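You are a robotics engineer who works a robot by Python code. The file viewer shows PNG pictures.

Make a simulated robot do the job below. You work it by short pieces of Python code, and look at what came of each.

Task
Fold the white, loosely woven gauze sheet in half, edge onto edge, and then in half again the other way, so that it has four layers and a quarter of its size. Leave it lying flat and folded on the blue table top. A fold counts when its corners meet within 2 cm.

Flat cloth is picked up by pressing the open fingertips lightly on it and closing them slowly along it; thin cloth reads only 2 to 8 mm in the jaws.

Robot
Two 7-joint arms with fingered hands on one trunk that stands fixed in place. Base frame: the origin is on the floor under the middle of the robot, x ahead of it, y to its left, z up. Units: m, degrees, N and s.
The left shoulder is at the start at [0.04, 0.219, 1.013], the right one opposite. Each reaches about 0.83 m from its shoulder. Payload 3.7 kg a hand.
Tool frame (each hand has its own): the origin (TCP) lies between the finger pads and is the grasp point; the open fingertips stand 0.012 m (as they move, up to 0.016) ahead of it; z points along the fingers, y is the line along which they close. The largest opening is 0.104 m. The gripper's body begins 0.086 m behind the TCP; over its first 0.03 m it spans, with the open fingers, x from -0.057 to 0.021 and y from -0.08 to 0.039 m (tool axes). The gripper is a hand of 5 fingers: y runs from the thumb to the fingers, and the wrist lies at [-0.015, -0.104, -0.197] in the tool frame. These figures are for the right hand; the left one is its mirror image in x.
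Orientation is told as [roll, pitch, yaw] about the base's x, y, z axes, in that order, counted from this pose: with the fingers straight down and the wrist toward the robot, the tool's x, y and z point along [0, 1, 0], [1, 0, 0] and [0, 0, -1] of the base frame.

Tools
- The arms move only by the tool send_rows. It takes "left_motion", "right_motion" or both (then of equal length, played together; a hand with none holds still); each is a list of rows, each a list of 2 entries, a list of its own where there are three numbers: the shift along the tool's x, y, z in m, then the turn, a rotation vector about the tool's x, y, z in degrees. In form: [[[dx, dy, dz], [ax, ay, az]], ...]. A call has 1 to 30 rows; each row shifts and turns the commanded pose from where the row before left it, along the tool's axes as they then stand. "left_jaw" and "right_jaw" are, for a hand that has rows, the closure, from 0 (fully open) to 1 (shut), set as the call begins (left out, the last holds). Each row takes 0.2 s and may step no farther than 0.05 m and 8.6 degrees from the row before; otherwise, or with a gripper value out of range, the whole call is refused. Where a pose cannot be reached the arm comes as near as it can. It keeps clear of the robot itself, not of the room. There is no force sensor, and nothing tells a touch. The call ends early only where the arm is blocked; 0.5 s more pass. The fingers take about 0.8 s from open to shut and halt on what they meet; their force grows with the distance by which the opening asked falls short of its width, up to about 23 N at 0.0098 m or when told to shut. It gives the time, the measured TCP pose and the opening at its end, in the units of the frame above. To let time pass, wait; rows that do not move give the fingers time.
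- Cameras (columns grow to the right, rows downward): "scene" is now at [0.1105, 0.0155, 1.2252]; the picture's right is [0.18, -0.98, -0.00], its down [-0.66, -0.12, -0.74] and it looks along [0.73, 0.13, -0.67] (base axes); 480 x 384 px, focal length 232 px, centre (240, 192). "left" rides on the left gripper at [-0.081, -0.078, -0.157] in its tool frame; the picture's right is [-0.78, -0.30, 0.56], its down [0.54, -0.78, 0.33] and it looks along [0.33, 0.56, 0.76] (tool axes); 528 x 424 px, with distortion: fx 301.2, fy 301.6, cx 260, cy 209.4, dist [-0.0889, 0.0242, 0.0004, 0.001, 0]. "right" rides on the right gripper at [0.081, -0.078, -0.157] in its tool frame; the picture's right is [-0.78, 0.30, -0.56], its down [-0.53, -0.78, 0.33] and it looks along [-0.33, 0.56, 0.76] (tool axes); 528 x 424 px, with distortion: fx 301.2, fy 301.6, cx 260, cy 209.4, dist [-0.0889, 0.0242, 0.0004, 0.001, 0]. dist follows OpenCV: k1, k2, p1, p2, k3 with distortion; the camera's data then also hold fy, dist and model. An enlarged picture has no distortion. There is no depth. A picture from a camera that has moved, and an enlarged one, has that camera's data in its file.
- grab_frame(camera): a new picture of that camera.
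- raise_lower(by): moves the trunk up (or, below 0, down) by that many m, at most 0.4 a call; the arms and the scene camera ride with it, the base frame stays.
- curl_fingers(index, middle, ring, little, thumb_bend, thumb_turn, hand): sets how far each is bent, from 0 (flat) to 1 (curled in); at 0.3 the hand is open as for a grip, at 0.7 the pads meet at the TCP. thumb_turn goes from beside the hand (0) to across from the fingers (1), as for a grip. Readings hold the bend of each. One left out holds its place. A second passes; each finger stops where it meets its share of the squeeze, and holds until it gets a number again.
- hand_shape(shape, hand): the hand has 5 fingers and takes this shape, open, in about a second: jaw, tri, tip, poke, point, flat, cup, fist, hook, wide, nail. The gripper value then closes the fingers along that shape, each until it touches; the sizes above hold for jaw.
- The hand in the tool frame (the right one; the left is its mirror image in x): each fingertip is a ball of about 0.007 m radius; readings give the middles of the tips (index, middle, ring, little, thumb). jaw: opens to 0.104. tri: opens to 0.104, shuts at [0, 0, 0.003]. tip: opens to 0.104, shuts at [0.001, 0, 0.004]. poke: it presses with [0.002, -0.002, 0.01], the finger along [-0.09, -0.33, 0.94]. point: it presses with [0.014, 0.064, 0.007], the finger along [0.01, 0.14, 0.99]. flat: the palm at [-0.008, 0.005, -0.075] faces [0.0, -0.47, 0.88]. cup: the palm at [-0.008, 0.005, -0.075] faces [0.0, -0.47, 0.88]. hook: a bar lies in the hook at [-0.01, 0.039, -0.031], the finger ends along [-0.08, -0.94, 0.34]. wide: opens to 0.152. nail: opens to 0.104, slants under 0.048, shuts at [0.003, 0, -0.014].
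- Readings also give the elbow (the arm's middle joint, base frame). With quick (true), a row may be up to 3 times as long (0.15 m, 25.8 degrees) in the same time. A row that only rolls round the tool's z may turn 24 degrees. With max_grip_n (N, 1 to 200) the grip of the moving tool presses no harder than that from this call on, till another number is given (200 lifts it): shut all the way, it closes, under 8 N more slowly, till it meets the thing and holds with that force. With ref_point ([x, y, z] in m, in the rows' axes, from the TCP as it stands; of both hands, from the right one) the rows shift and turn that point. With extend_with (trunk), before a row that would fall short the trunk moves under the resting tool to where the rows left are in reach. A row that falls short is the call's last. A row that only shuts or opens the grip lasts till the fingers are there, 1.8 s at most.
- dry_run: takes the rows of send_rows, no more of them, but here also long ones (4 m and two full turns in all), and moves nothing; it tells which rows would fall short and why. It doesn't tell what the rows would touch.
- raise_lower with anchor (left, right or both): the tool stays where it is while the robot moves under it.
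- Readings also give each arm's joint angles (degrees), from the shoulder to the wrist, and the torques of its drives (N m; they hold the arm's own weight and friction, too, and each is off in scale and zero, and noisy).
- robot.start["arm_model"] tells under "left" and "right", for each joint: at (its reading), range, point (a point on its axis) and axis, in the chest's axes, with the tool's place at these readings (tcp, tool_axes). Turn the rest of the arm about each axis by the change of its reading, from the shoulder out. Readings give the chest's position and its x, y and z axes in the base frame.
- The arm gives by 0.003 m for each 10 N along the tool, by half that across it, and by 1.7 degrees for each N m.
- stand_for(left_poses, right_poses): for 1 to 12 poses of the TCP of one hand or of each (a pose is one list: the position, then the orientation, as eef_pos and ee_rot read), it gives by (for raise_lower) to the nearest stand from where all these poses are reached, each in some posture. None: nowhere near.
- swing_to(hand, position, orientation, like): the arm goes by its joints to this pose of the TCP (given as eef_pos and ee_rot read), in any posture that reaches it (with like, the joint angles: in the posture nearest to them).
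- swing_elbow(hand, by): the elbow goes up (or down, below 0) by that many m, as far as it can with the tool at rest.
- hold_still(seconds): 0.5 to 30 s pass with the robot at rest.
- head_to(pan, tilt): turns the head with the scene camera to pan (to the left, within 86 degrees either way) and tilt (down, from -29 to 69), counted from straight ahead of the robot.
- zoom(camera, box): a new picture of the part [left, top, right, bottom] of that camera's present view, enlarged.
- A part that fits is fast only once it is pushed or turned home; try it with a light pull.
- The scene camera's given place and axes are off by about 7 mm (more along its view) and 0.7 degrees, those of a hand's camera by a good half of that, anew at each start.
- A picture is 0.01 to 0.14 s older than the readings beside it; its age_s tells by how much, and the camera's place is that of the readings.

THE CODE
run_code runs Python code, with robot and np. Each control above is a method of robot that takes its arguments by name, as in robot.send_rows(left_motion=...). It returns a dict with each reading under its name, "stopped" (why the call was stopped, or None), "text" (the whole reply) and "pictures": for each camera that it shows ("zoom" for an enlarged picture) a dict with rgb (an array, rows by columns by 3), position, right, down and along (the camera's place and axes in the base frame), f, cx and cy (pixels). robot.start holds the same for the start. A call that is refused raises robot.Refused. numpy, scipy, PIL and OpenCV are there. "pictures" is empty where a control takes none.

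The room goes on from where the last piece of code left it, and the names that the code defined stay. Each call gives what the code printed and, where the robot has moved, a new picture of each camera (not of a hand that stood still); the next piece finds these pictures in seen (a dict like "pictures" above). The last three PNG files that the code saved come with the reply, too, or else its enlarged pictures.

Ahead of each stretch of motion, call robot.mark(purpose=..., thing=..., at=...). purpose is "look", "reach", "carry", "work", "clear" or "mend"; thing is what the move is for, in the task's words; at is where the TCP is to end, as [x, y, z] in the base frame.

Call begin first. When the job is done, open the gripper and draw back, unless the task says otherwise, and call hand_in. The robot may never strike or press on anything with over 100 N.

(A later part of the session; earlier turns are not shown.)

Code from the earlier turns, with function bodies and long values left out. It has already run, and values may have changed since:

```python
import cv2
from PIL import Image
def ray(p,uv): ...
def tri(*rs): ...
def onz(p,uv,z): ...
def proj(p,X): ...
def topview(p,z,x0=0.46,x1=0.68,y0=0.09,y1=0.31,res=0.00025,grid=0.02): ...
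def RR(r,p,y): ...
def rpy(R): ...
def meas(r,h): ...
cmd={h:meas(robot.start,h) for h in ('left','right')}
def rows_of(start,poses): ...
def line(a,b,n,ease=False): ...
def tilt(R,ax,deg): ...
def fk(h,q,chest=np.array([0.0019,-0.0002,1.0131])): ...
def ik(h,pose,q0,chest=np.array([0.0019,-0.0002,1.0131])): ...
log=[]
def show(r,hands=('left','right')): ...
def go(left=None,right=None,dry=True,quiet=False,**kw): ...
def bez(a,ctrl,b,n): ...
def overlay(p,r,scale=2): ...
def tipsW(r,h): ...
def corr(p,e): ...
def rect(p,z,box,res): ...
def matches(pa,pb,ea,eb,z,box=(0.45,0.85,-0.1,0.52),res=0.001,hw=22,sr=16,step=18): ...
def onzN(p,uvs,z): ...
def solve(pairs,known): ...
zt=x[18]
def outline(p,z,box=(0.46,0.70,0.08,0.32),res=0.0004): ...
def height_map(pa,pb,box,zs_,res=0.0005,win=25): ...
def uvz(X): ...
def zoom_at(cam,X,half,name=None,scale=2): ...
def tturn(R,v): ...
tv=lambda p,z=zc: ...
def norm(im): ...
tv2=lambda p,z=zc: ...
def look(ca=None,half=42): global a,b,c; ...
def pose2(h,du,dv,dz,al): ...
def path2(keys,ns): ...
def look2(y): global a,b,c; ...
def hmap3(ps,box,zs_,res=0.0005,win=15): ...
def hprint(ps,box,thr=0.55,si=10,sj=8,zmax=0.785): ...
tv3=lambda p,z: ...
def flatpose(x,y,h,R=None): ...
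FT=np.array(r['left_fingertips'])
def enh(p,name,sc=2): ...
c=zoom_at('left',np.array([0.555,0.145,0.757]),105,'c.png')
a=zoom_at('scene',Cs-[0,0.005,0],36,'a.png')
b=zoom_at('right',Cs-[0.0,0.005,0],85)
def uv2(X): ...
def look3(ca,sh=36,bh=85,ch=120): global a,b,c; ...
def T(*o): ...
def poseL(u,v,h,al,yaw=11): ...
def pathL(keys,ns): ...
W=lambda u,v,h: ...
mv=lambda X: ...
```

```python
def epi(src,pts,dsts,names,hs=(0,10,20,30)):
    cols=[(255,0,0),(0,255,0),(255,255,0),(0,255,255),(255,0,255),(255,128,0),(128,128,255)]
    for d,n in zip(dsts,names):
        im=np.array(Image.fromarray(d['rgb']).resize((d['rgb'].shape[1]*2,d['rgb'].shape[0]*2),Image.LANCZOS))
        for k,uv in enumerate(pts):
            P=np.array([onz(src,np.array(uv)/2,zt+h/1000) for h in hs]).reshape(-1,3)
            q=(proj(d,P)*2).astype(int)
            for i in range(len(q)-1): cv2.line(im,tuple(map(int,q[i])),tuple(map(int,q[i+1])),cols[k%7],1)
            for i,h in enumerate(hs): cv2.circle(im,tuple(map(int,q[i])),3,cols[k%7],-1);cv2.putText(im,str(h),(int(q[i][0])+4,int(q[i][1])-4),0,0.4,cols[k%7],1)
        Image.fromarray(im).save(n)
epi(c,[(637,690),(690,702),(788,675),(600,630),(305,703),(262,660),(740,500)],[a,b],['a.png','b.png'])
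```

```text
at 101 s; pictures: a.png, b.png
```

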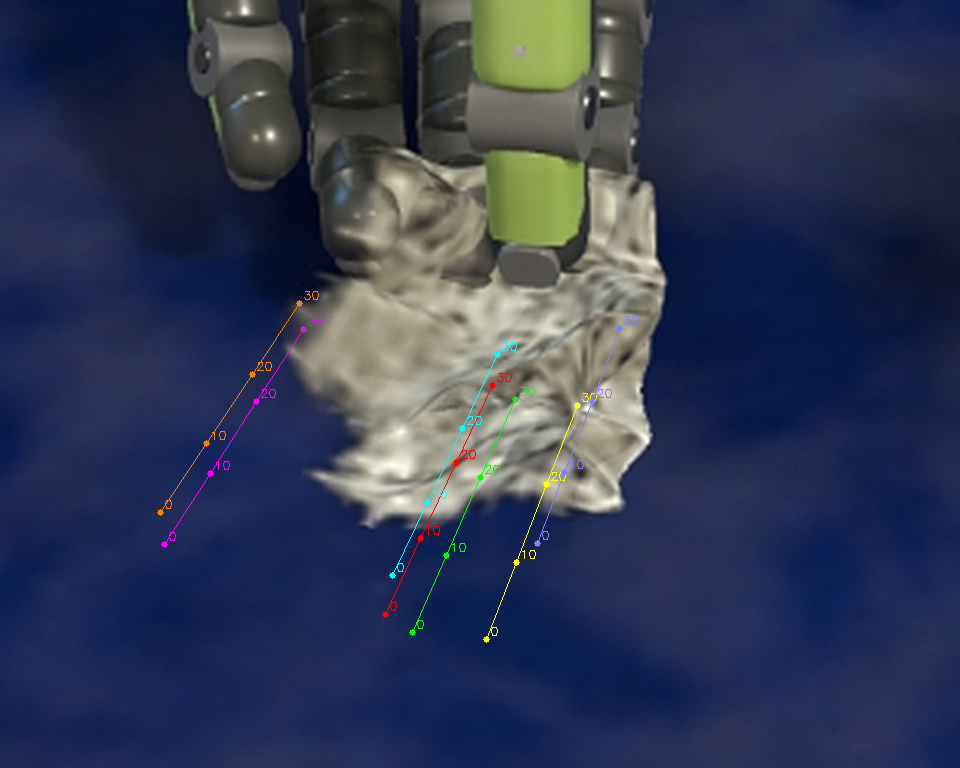

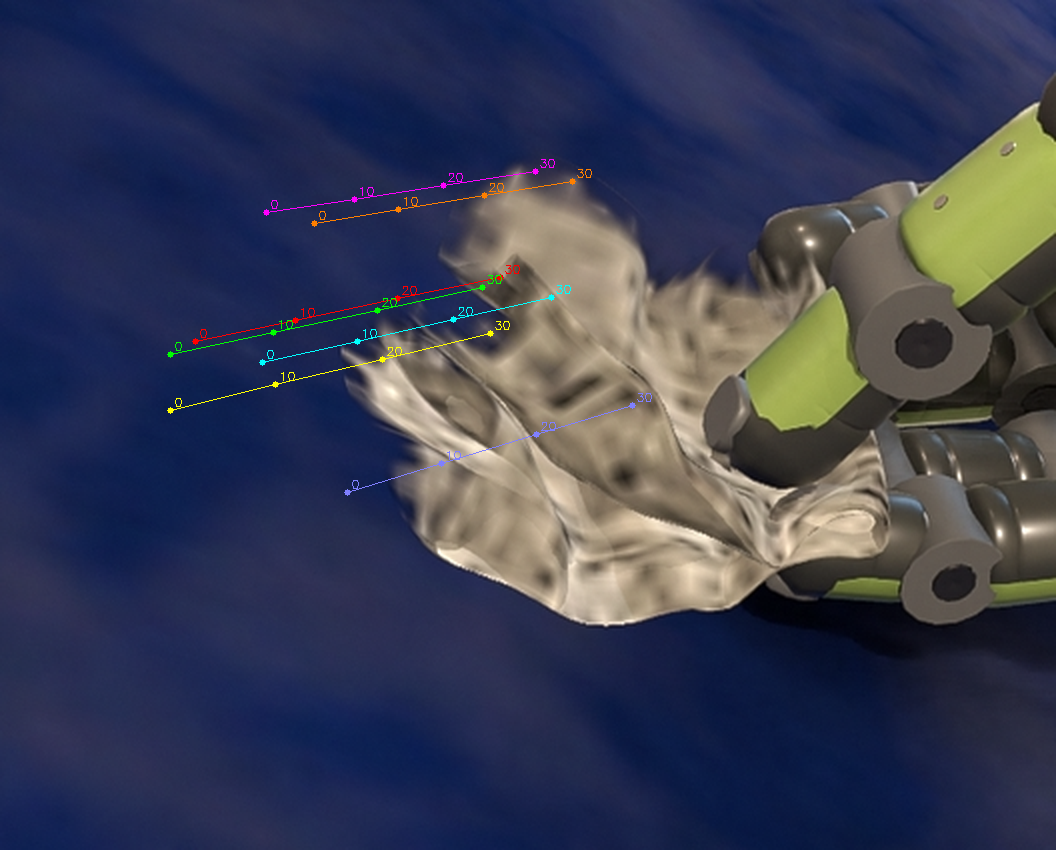

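```python
for ua in [(308,475),(368,524),(430,527)]:
    for ub in [(415,310),(380,322),(343,350),(443,255)]:
        print(ua,ub,T((a,ua),(b,ub)))
for uv,h in [((788,675),20),((637,690),22),((690,702),21),((305,703),28)]:
    print(uv,uv2(onz(c,np.array(uv)/2,zt+h/1000)))
```

```text
(308, 475) (415, 310) (array([-23.9,  44.7,   4.2]), array([1.3, 1.3]))
(308, 475) (380, 322) (array([-25.4,  44.7,   2.6]), array([0.9, 0.9]))
(308, 475) (343, 350) (array([-25.5,  44.8,  -1.1]), array([3.5, 3.5]))
(308, 475) (443, 255) (array([-27.3,  43.8,  11.7]), array([4., 4.]))
(368, 524) (415, 310) (array([-32. ,  34.9,   7.4]), array([5.1, 5.1]))
(368, 524) (380, 322) (array([-33.3,  35. ,   5.7]), array([3., 3.]))
(368, 524) (343, 350) (array([-33.3,  35.2,   2. ]), array([0.4, 0.4]))
(368, 524) (443, 255) (array([-35.4,  34. ,  14.7]), array([7.6, 7.6]))
(430, 527) (415, 310) (array([-37.7,  25. ,  13. ]), array([5.4, 5.4]))
(430, 527) (380, 322) (array([-38.9,  25.1,  11.4]), array([3.4, 3.4]))
(430, 527) (343, 350) (array([-38.9,  25.3,   7.8]), array([0.9, 0.9]))
(430, 527) (443, 255) (array([-40.8,  24.3,  20. ]), array([7.8, 7.8]))
(788, 675) [[-43.4   7.2  20. ]]
(637, 690) [[-37.5  19.5  22. ]]
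(690, 702) [[-41.3  16.3  21. ]]
(305, 703) [[-21.6  45.   28. ]]
at 101 s; pictures: none, as the robot has not moved
```

```python
a=zoom_at('scene',W(-28,25,18),17);b=zoom_at('right',W(-28,25,20),40);c=zoom_at('left',W(-26,25,25),48)
def enh2(p,name,sc=2):
    im=p['rgb'];lab=cv2.cvtColor(im,cv2.COLOR_RGB2LAB);cl=cv2.createCLAHE(2.5,(3,3));lab[...,0]=cl.apply(lab[...,0]);im=cv2.cvtColor(lab,cv2.COLOR_LAB2RGB)
    Image.fromarray(im).resize((im.shape[1]*sc,im.shape[0]*sc),Image.LANCZOS).save(name)
enh2(a,'a.png');enh2(b,'b.png');enh2(c,'c.png')
```

```text
at 101 s; pictures: a.png, b.png, c.png
```

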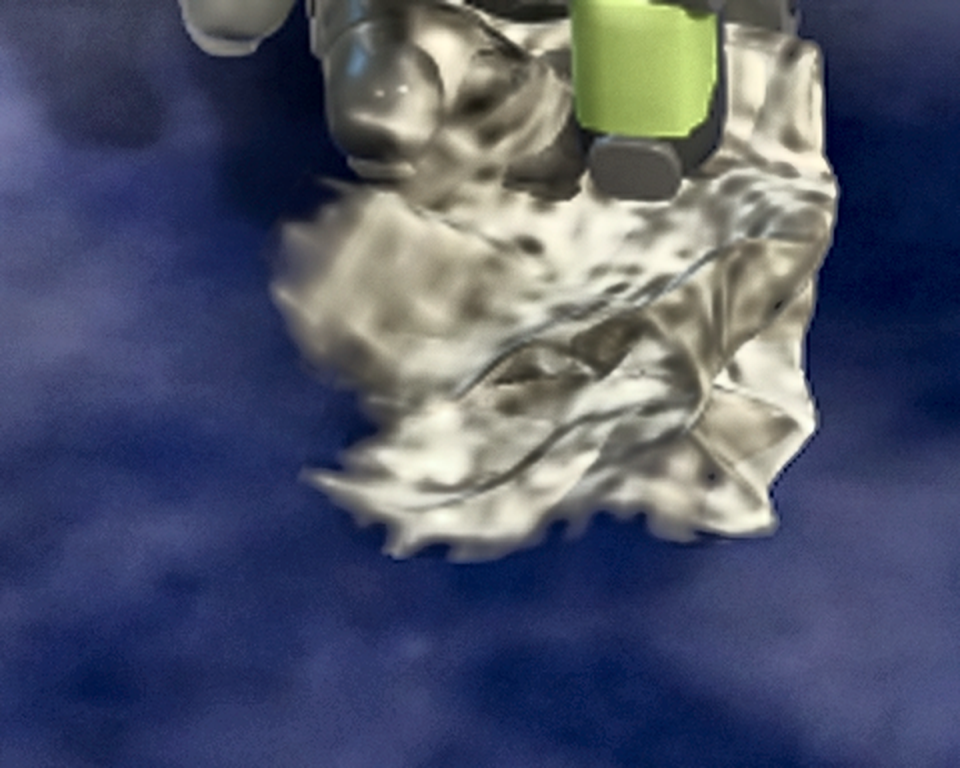

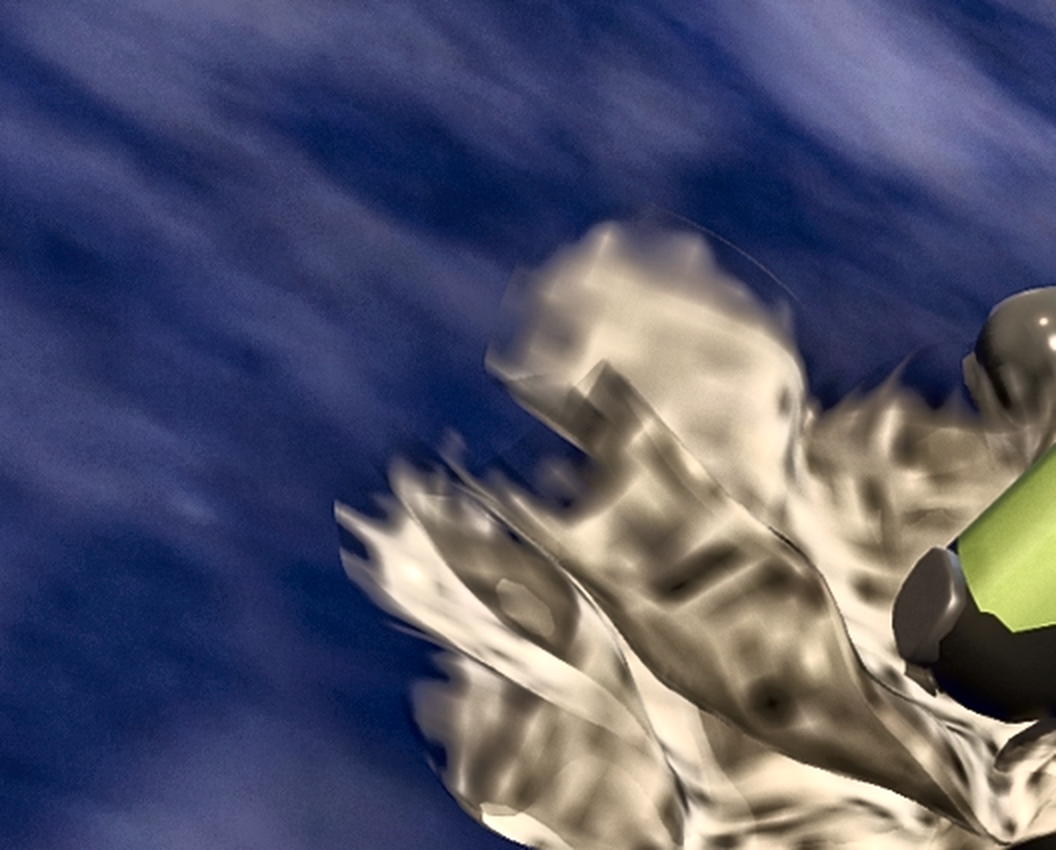

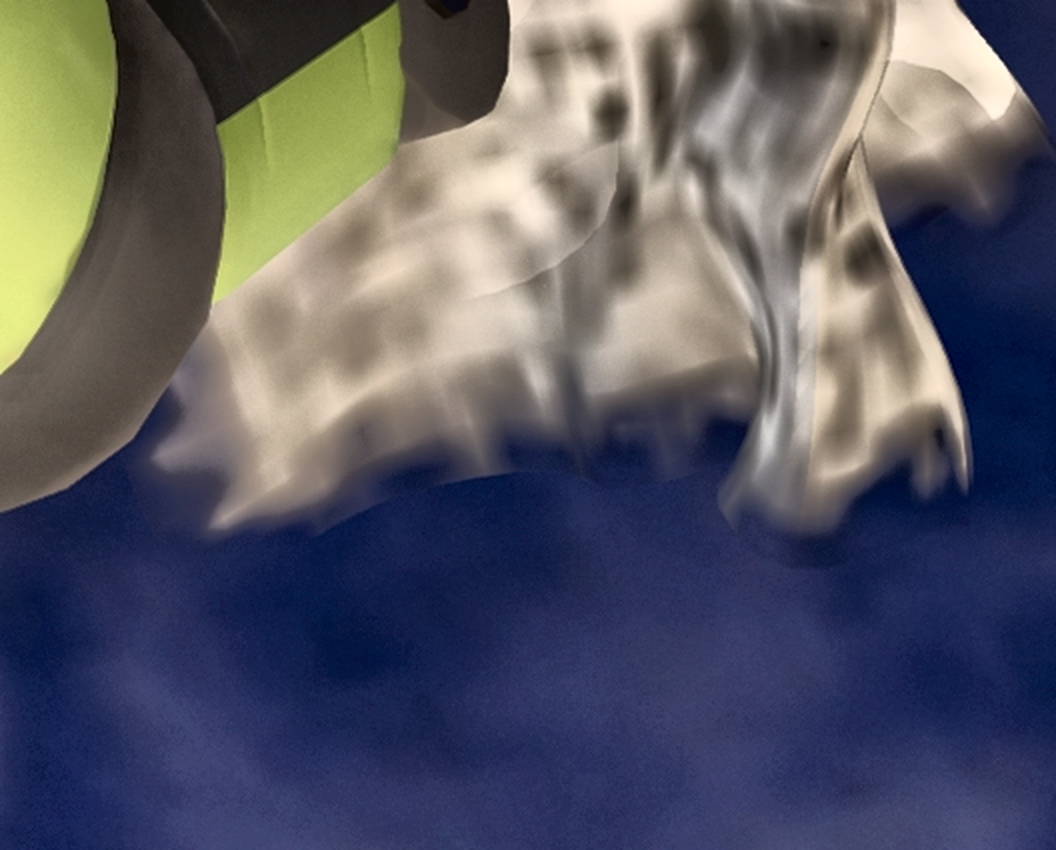

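```python
ps=pathL([(10,12,17,40),(12,12,18,40),(14,12,20,40),(25,12,32,37),(32,12,48,30)],[2,2,3,3])
robot.mark(purpose="clear",thing="gauze sheet",at=list(map(float,ps[-1][0])))
r=go(ps,left_jaw=0.84)
look3(W(-10,20,10),28,70,85)
```

```text
t 102.9 stopped None
left pos [0.6021 0.1418 0.804 ] err mm [ 1.8 -0.1  3.9] rot [0.0, 29.8, 11.3] w 0.0149 bend [0.63, 0.64, 0.64, 0.64, 0.65, 1.0]
   tips tool [[-0.0063, 0.0155, 0.0044], [0.0108, 0.0149, 0.0036], [0.0267, 0.0163, -0.0001], [-0.0007, -0.0154, 0.0027]] tip z [0.7925 0.7935 0.796  0.806  0.8093]
   q [86.5, 18.1, -78.1, 51.7, 75.6, -91.1, 43.6] tau [15.92, -1.5, 2.97, 1.56, -0.16, -0.05, -0.09]
at 103 s; pictures: scene, left, a.png, b.png, c.png
```

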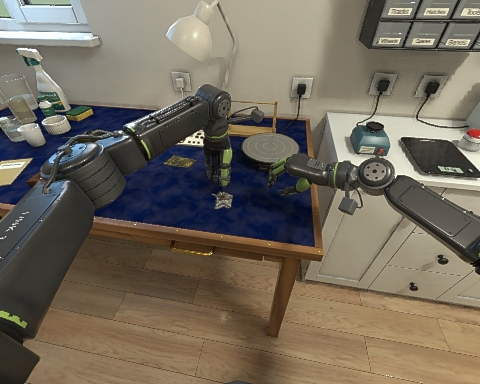

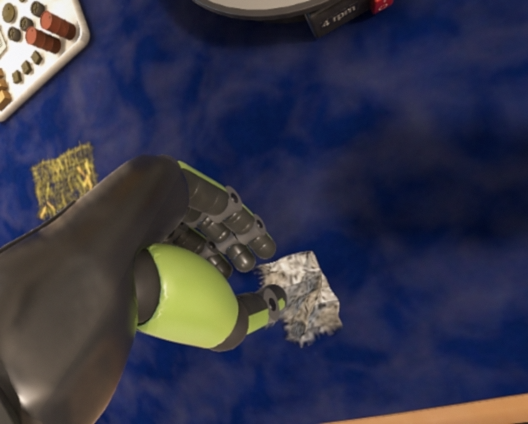

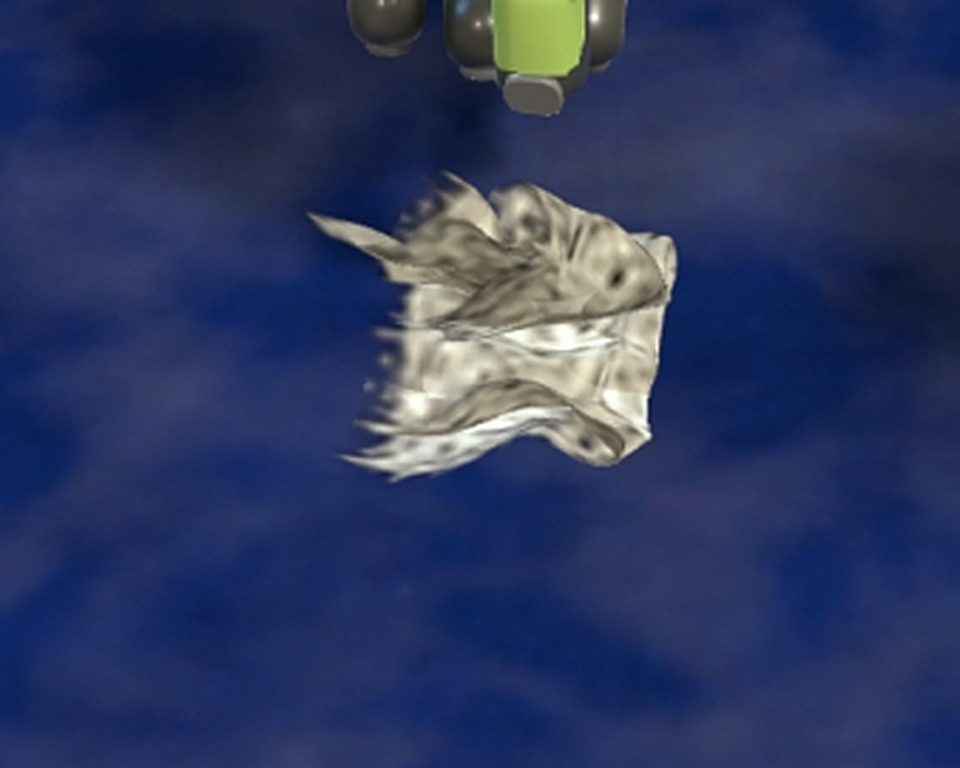

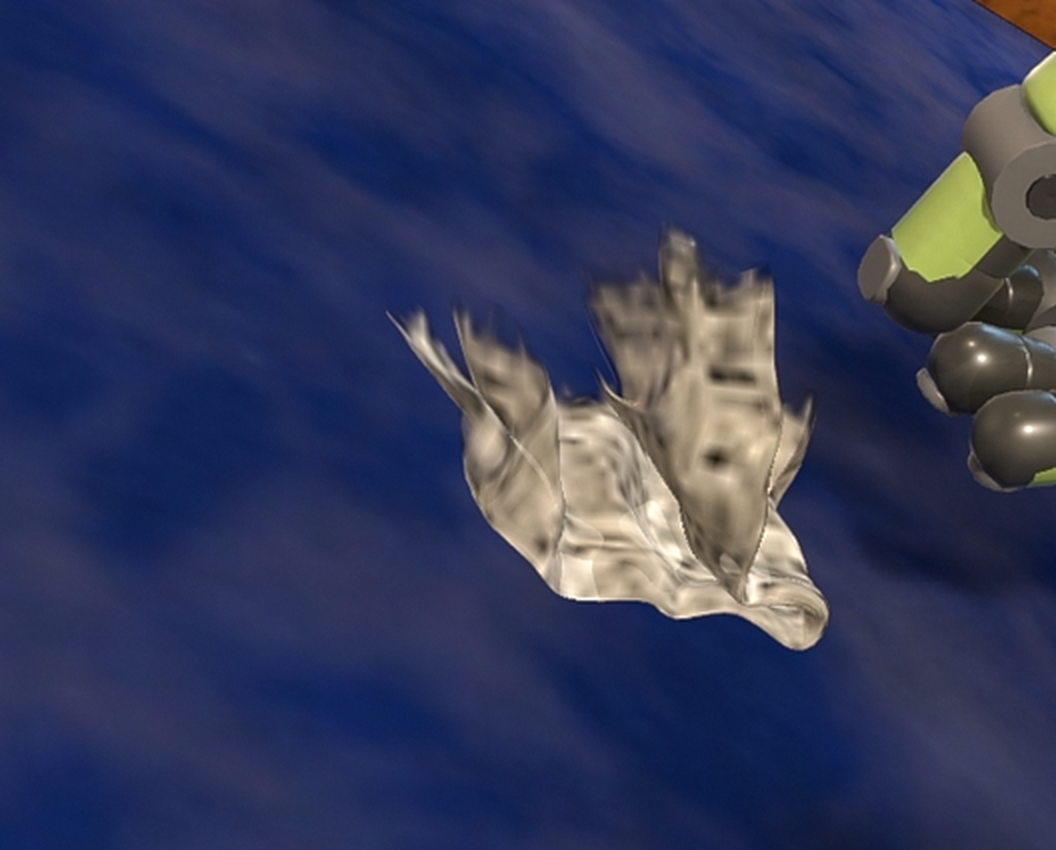

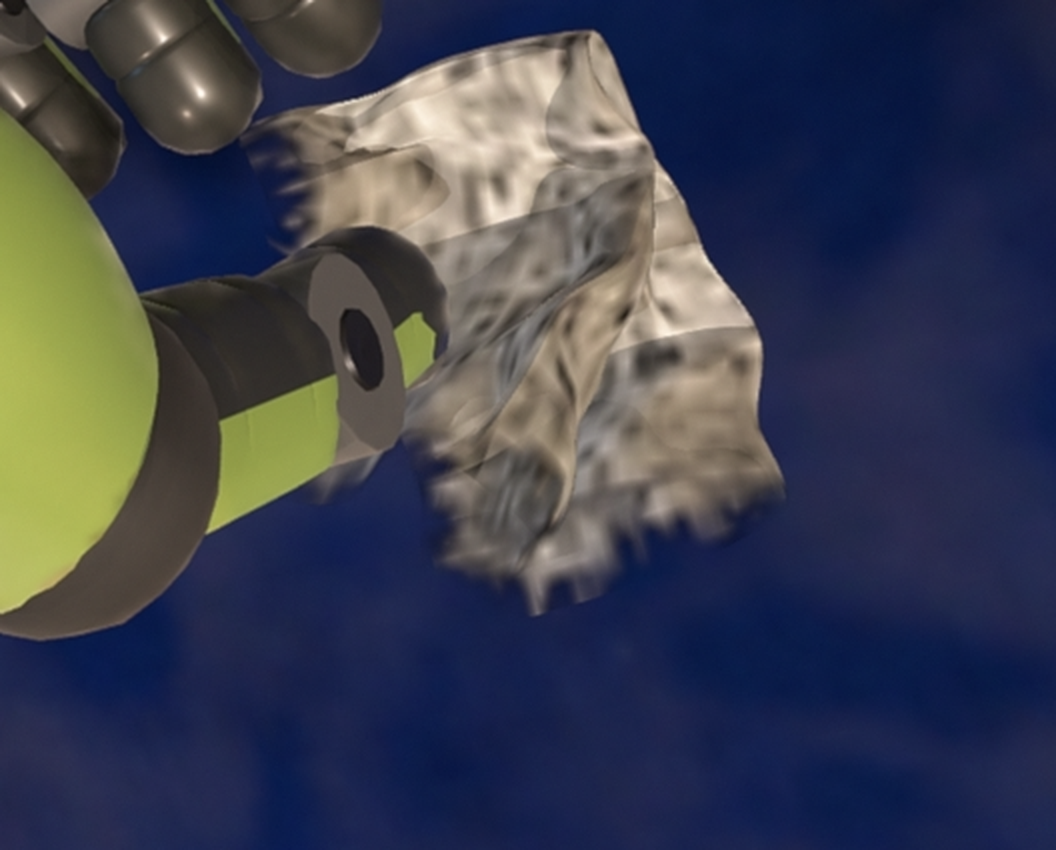

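```python
a=zoom_at('scene',W(0,20,15),20,'a.png');b=zoom_at('right',W(0,20,15),50,'b.png');c=zoom_at('left',W(0,15,15),62,'c.png')
```

```text
at 103 s; pictures: a.png, b.png, c.png
```

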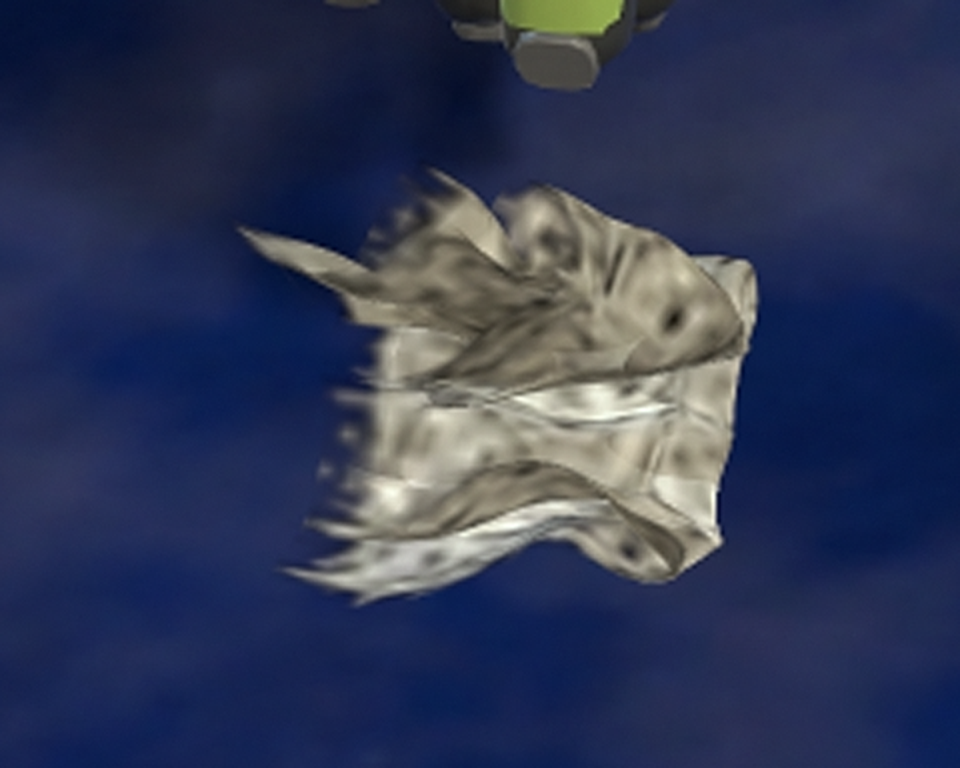

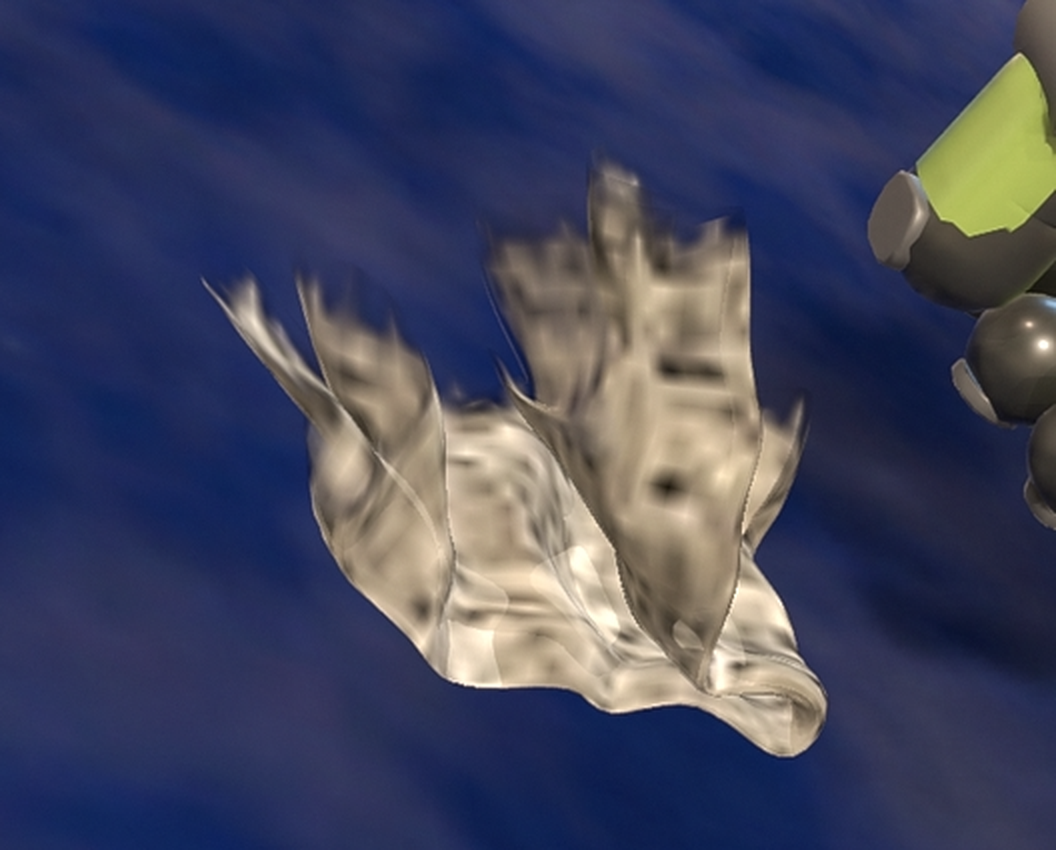

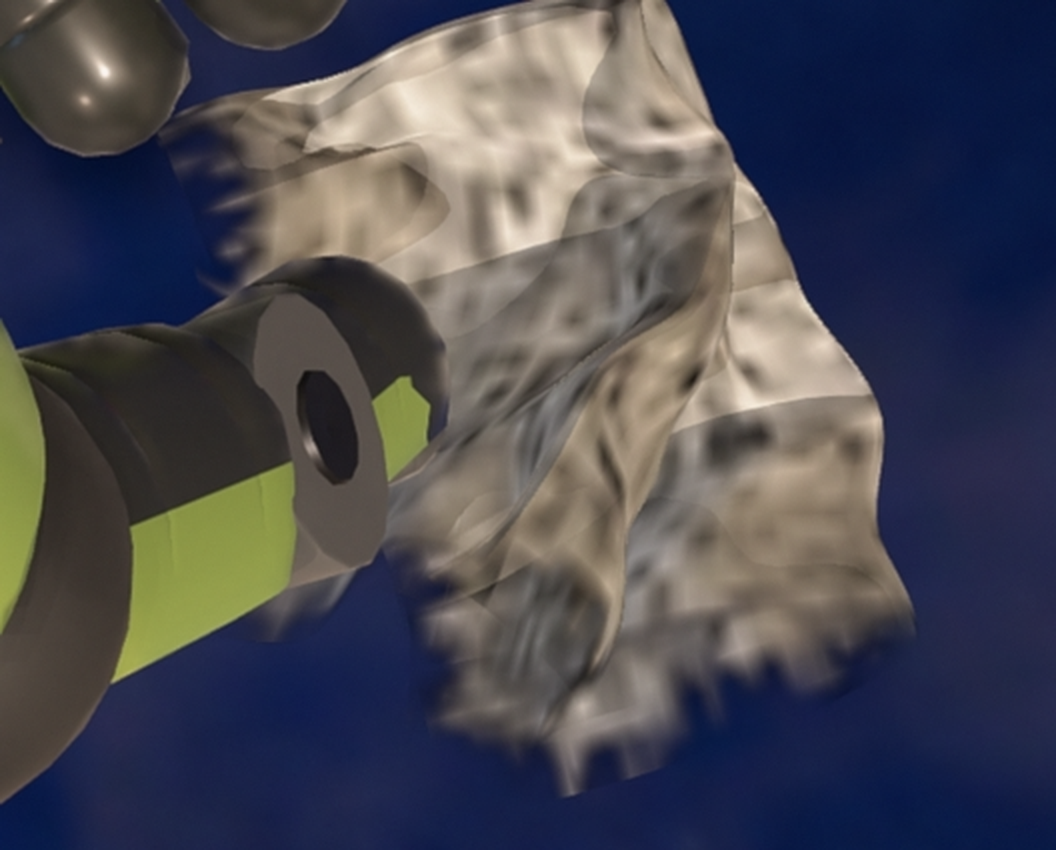

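```python
epi(b,[(480,215),(598,155),(742,210),(498,355),(805,395),(203,278),(298,268)],[a,c],['a.png','c.png'],hs=(0,10,20,30,40,50))
```

```text
at 103 s; pictures: a.png, c.png
```

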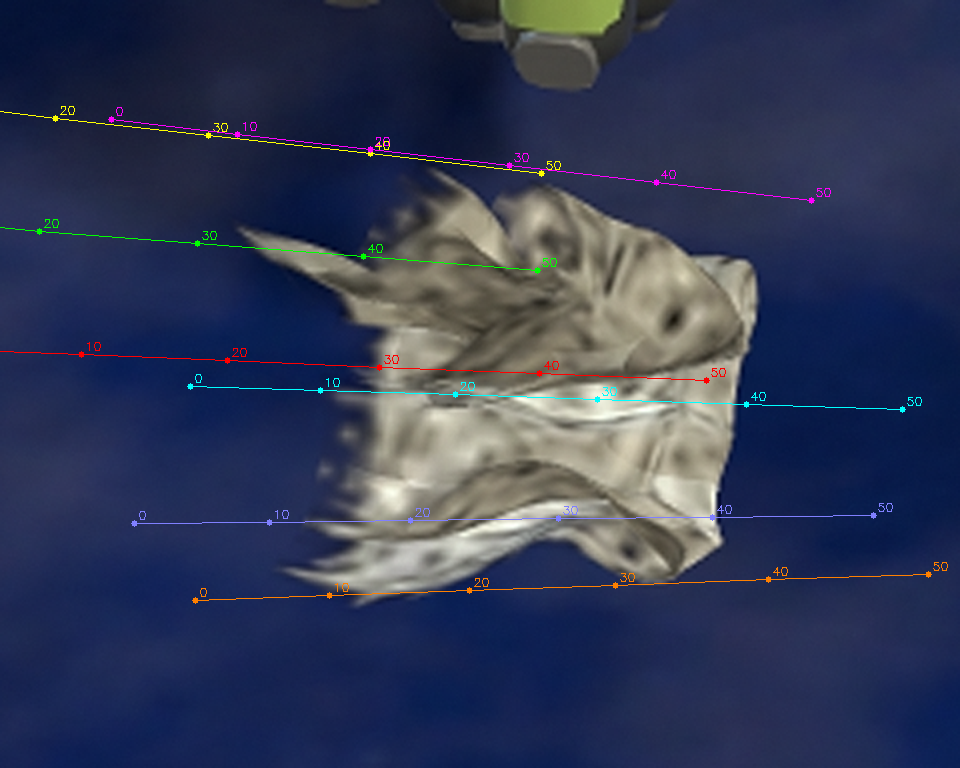

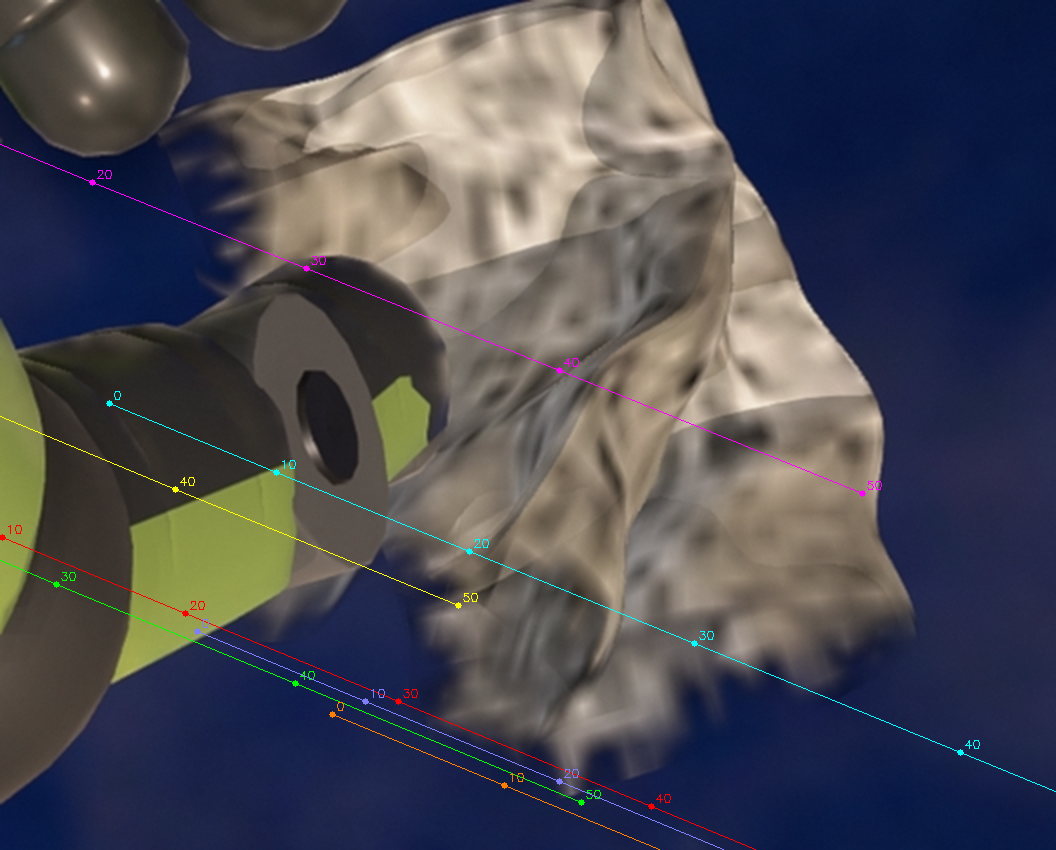

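```python
print('near-top',T((a,(238,228)),(b,(598,155))))
print('wall tip',T((a,(530,185)),(b,(742,210)),(c,(430,605))))
print('near-lower',T((a,(425,380)),(b,(480,215)),(c,(432,718))))
print('small',T((a,(333,395)),(b,(498,355))))
print('pleat',T((a,(430,168)),(b,(805,395)),(c,(205,280))))
print('far A',T((a,(357,603)),(b,(203,278)),(c,(570,795))))
print('far A2',T((a,(283,570)),(b,(250,275))))
print('far B',T((a,(305,522)),(b,(298,268))))
print('far crease end',T((a,(660,582)),(b,(335,555)),(c,(915,632))))
print('far crease bend',T((a,(721,542)),(b,(450,682)),(c,(875,398))))
print('kink crease',T((a,(743,330)),(b,(705,690)),(c,(733,170))))
print('fold crease end',T((a,(752,262)),(b,(825,710)),(c,(650,0))))
print('fold free end',uv2(onz(c,np.array((162,133))/2,zt+0.006)))
print('dark spot',T((a,(673,320)),(b,(668,487))))
print('dark line',T((a,(612,268)),(b,(692,370))))
print('c spike',T((c,(275,635)),(a,(283,570))),T((c,(275,635)),(a,(305,522))))
epi(a,[(283,570),(305,522),(357,603),(555,540),(530,462),(660,582),(355,322),(570,290)],[b,c],['b.png','c.png'],hs=(0,10,20,30,40,50))
```

```text
near-top (array([ 7. , 49.5, 33.2]), array([1.1, 1.1]))
wall tip (array([-0.7, 14.5, 48.8]), array([1. , 0.7, 0.6]))
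near-lower (array([-14.3,  28. ,  31.5]), array([1.7, 0.5, 1.4]))
small (array([ 3.7, 39.9, 10.8]), array([0.2, 0.2]))
pleat (array([26.9, 27.7, 26.3]), array([0.8, 2.4, 1.8]))
far A (array([-31.6,  33.8,  11.8]), array([1.1, 0.8, 1.4]))
far A2 (array([-22.2,  44.3,   8.1]), array([0.5, 0.5]))
far B (array([-19.5,  41.5,  12.5]), array([0., 0.]))
far crease end (array([-29.1,  -2.4,  11.7]), array([2.6, 2.7, 2.2]))
far crease bend (array([-14. ,  -8.1,   3.5]), array([1.9, 1.8, 1.3]))
kink crease (array([ 10.4, -10.7,  12.3]), array([2. , 0.9, 1.4]))
fold crease end (array([ 25. , -11.5,  11.7]), array([1.4, 0.9, 2.1]))
fold free end [[36.8 35.3  6. ]]
dark spot (array([-0.2, -1.4, 26.3]), array([0.5, 0.5]))
dark line (array([-1. ,  5.3, 35.5]), array([0.5, 0.5]))
c spike (array([-11.6,  50.3,   0.3]), array([5.3, 5.3])) (array([-9.9, 47.1,  6.4]), array([5.1, 5.1]))
at 103 s; pictures: b.png, c.png
```

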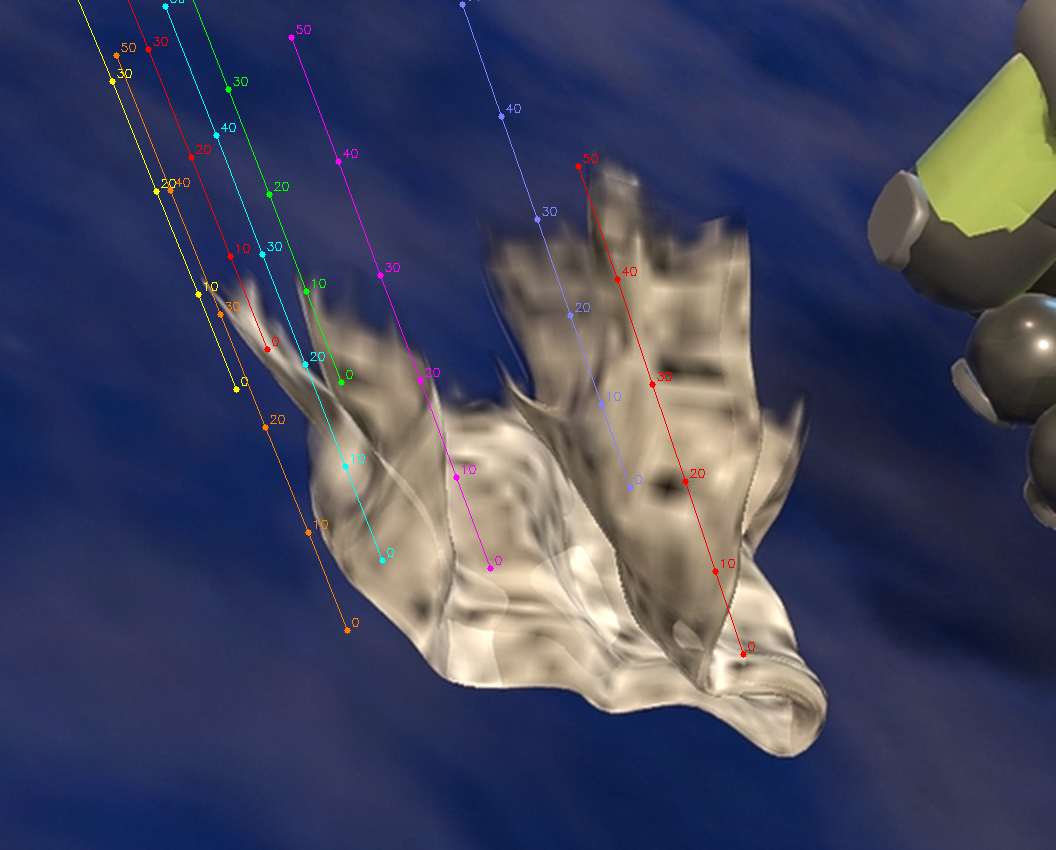

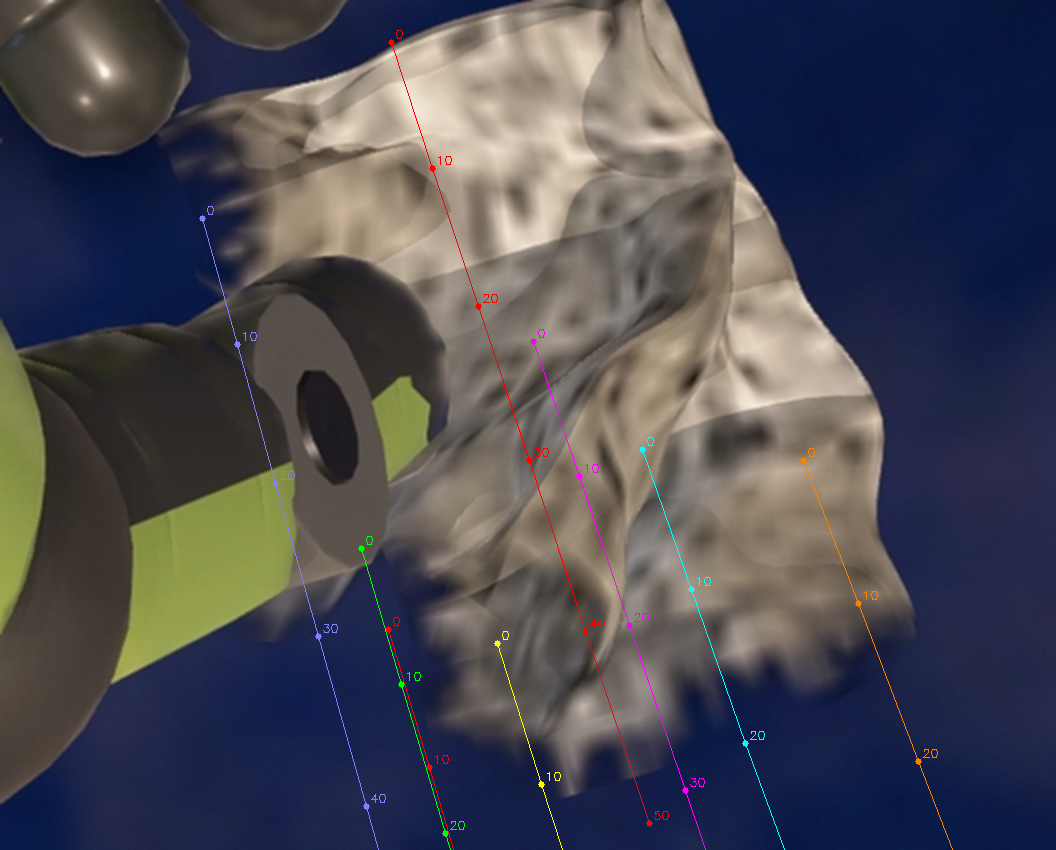

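```python
c=zoom_at('left',W(18,12,10),62)
def grid_on(p,h,name,U=(-50,51),V=(-30,61),step=10):
    im=np.array(Image.fromarray(p['rgb']).resize((p['rgb'].shape[1]*2,p['rgb'].shape[0]*2),Image.LANCZOS));ov=im.copy()
    for u in range(U[0],U[1],step):
        for v in range(V[0],V[1],step):
            q=(proj(p,W(u,v,h))[0]*2).astype(int);cv2.circle(ov,tuple(map(int,q)),2,(255,0,0),-1);cv2.putText(ov,f'{u},{v}',(int(q[0])+3,int(q[1])-3),0,0.38,(0,255,0),1)
    Image.fromarray(cv2.addWeighted(im,0.25,ov,0.75,0)).save(name)
grid_on(c,7,'c.png')
print(np.array(FT).round(4))
print({k:v for k,v in log[-1].items() if k not in('pictures','text')})
```

```text
[[-0.0119  0.0963 -0.0243]
 [ 0.0113  0.1054 -0.019 ]
 [ 0.0334  0.0979 -0.0235]
 [ 0.0551  0.0748 -0.0361]
 [-0.0417  0.0567 -0.0464]]
{'stopped': None, 'time_s': 102.9, 'left_eef_pos': [0.6021, 0.1418, 0.804], 'left_ee_rot': [0.0, 29.8, 11.3], 'left_gripper_width': 0.0149, 'left_shape': 'jaw', 'left_bend': [0.63, 0.64, 0.64, 0.64, 0.65, 1.0], 'left_fingertips': [[-0.0063, 0.0155, 0.0044], [0.0108, 0.0149, 0.0036], [0.0267, 0.0163, -0.0001], [0.0419, 0.0179, -0.0126], [-0.0007, -0.0154, 0.0027]], 'left_joint angles': [86.5, 18.1, -78.1, 51.7, 75.6, -91.1, 43.6], 'left_joint torques': [15.92, -1.5, 2.97, 1.56, -0.16, -0.05, -0.09], 'left_elbow': [0.3456, 0.2975, 0.9988], 'right_eef_pos': [0.5724, -0.0045, 0.8299], 'right_ee_rot': [-0.1, -35.2, 69.9], 'right_gripper_width': 0.0168, 'right_shape': 'jaw', 'right_bend': [0.63, 0.63, 0.64, 0.63, 0.64, 1.0], 'right_fingertips': [[0.0062, 0.016, 0.0035], [-0.011, 0.0161, 0.004], [-0.0279, 0.0152, 0.0], [-0.0422, 0.0181, -0.0119], [0.0004, -0.0161, 0.0036]], 'right_joint angles': [67.3, 35.0, -69.4, 83.0, 119.0, -33.9, -51.5], 'right_joint torques': [15.47, 0.14, 6.69, 1.96, 0.41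, 0.69, -0.1], 'right_elbow': [0.2949, -0.3855, 0.9168], "left joints allow a turn about the tool's z of": [60.0, -40.0], 'trunk travel left (down, up)': [-0.25, 0.221], 'chest position': [0.0028, 0.0002, 1.0129], 'chest axes': [[1.0, 0.0, -0.0026], [0.0, 1.0, 0.0001], [0.0026, -0.0001, 1.0]], 'head pan, tilt': [10.3, 42.0]}
at 103 s; pictures: c.png
```

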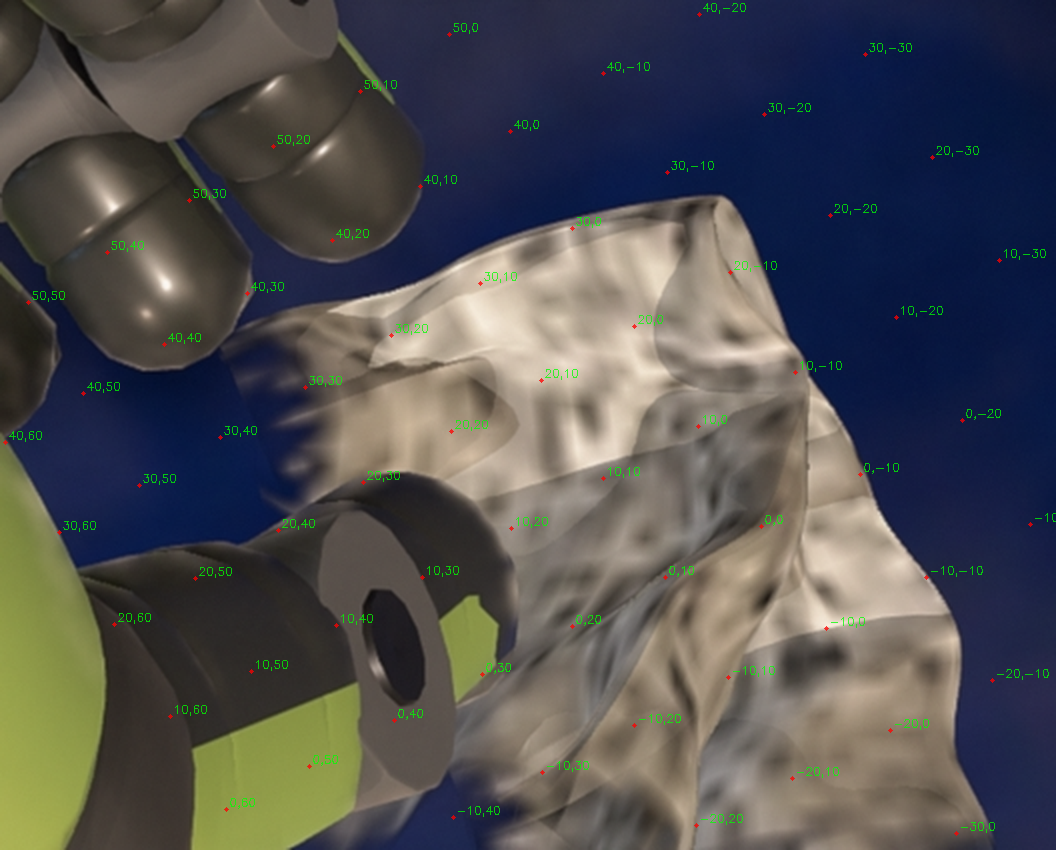

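```python
IT=np.array([-0.0063,0.007,0.004])
def poseI(u,v,h,al,yaw=11,roll=0,it=None):
    R=RR(roll,al,yaw);return (W(u,v,h)-R@(IT if it is None else it),R)
def pathI(keys,ns,it=None):
    out=[]
    for k0,k1,n in zip(keys[:-1],keys[1:],ns):
        for i in range(1,n+1): out.append(poseI(*(np.array(k0,float)+(np.array(k1,float)-np.array(k0,float))*i/n),it=it))
    return out
p0=cmd['left'];k0=uv2(p0[0]+p0[1]@IT)[0];print(k0)
ps=pathI([(*k0,30),(25,10,33,35),(24,14,19,35),(24,18,6.5,35)],[4,3,3])
robot.mark(purpose="work",thing="gauze sheet",at=list(map(float,ps[-1][0])))
r=go(ps,left_jaw=1.0)
print(uv2(tipsW(r,'left')))
look3(W(-3,20,15),24,60,75)
```

```text
[37.5  4.7 42.5]
t 105.6 stopped None
left pos [0.5871 0.1522 0.7662] err mm [ 2.  -0.3  1.8] rot [0.2, 34.6, 11.2] w 0.0 bend [0.7, 0.71, 0.72, 0.72, 0.7, 1.0]
   tips tool [[-0.0055, 0.0044, 0.0049], [0.011, 0.0038, 0.004], [0.0275, -0.0016, 0.0002], [0.0015, -0.0031, 0.0022]] tip z [0.7597 0.7608 0.767  0.7754 0.7662]
   q [83.4, 19.1, -79.7, 50.5, 78.3, -90.4, 41.8] tau [15.11, -0.47, 2.68, 1.86, -0.25, 0.02, -0.06]
[[23.3 18.2  9. ]
 [23.3 34.7 10.2]
 [21.  51.2 16.4]
 [31.3 66.4 24.7]
 [18.6 25.1 15.5]]
at 106 s; pictures: scene, left, a.png, b.png, c.png
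```

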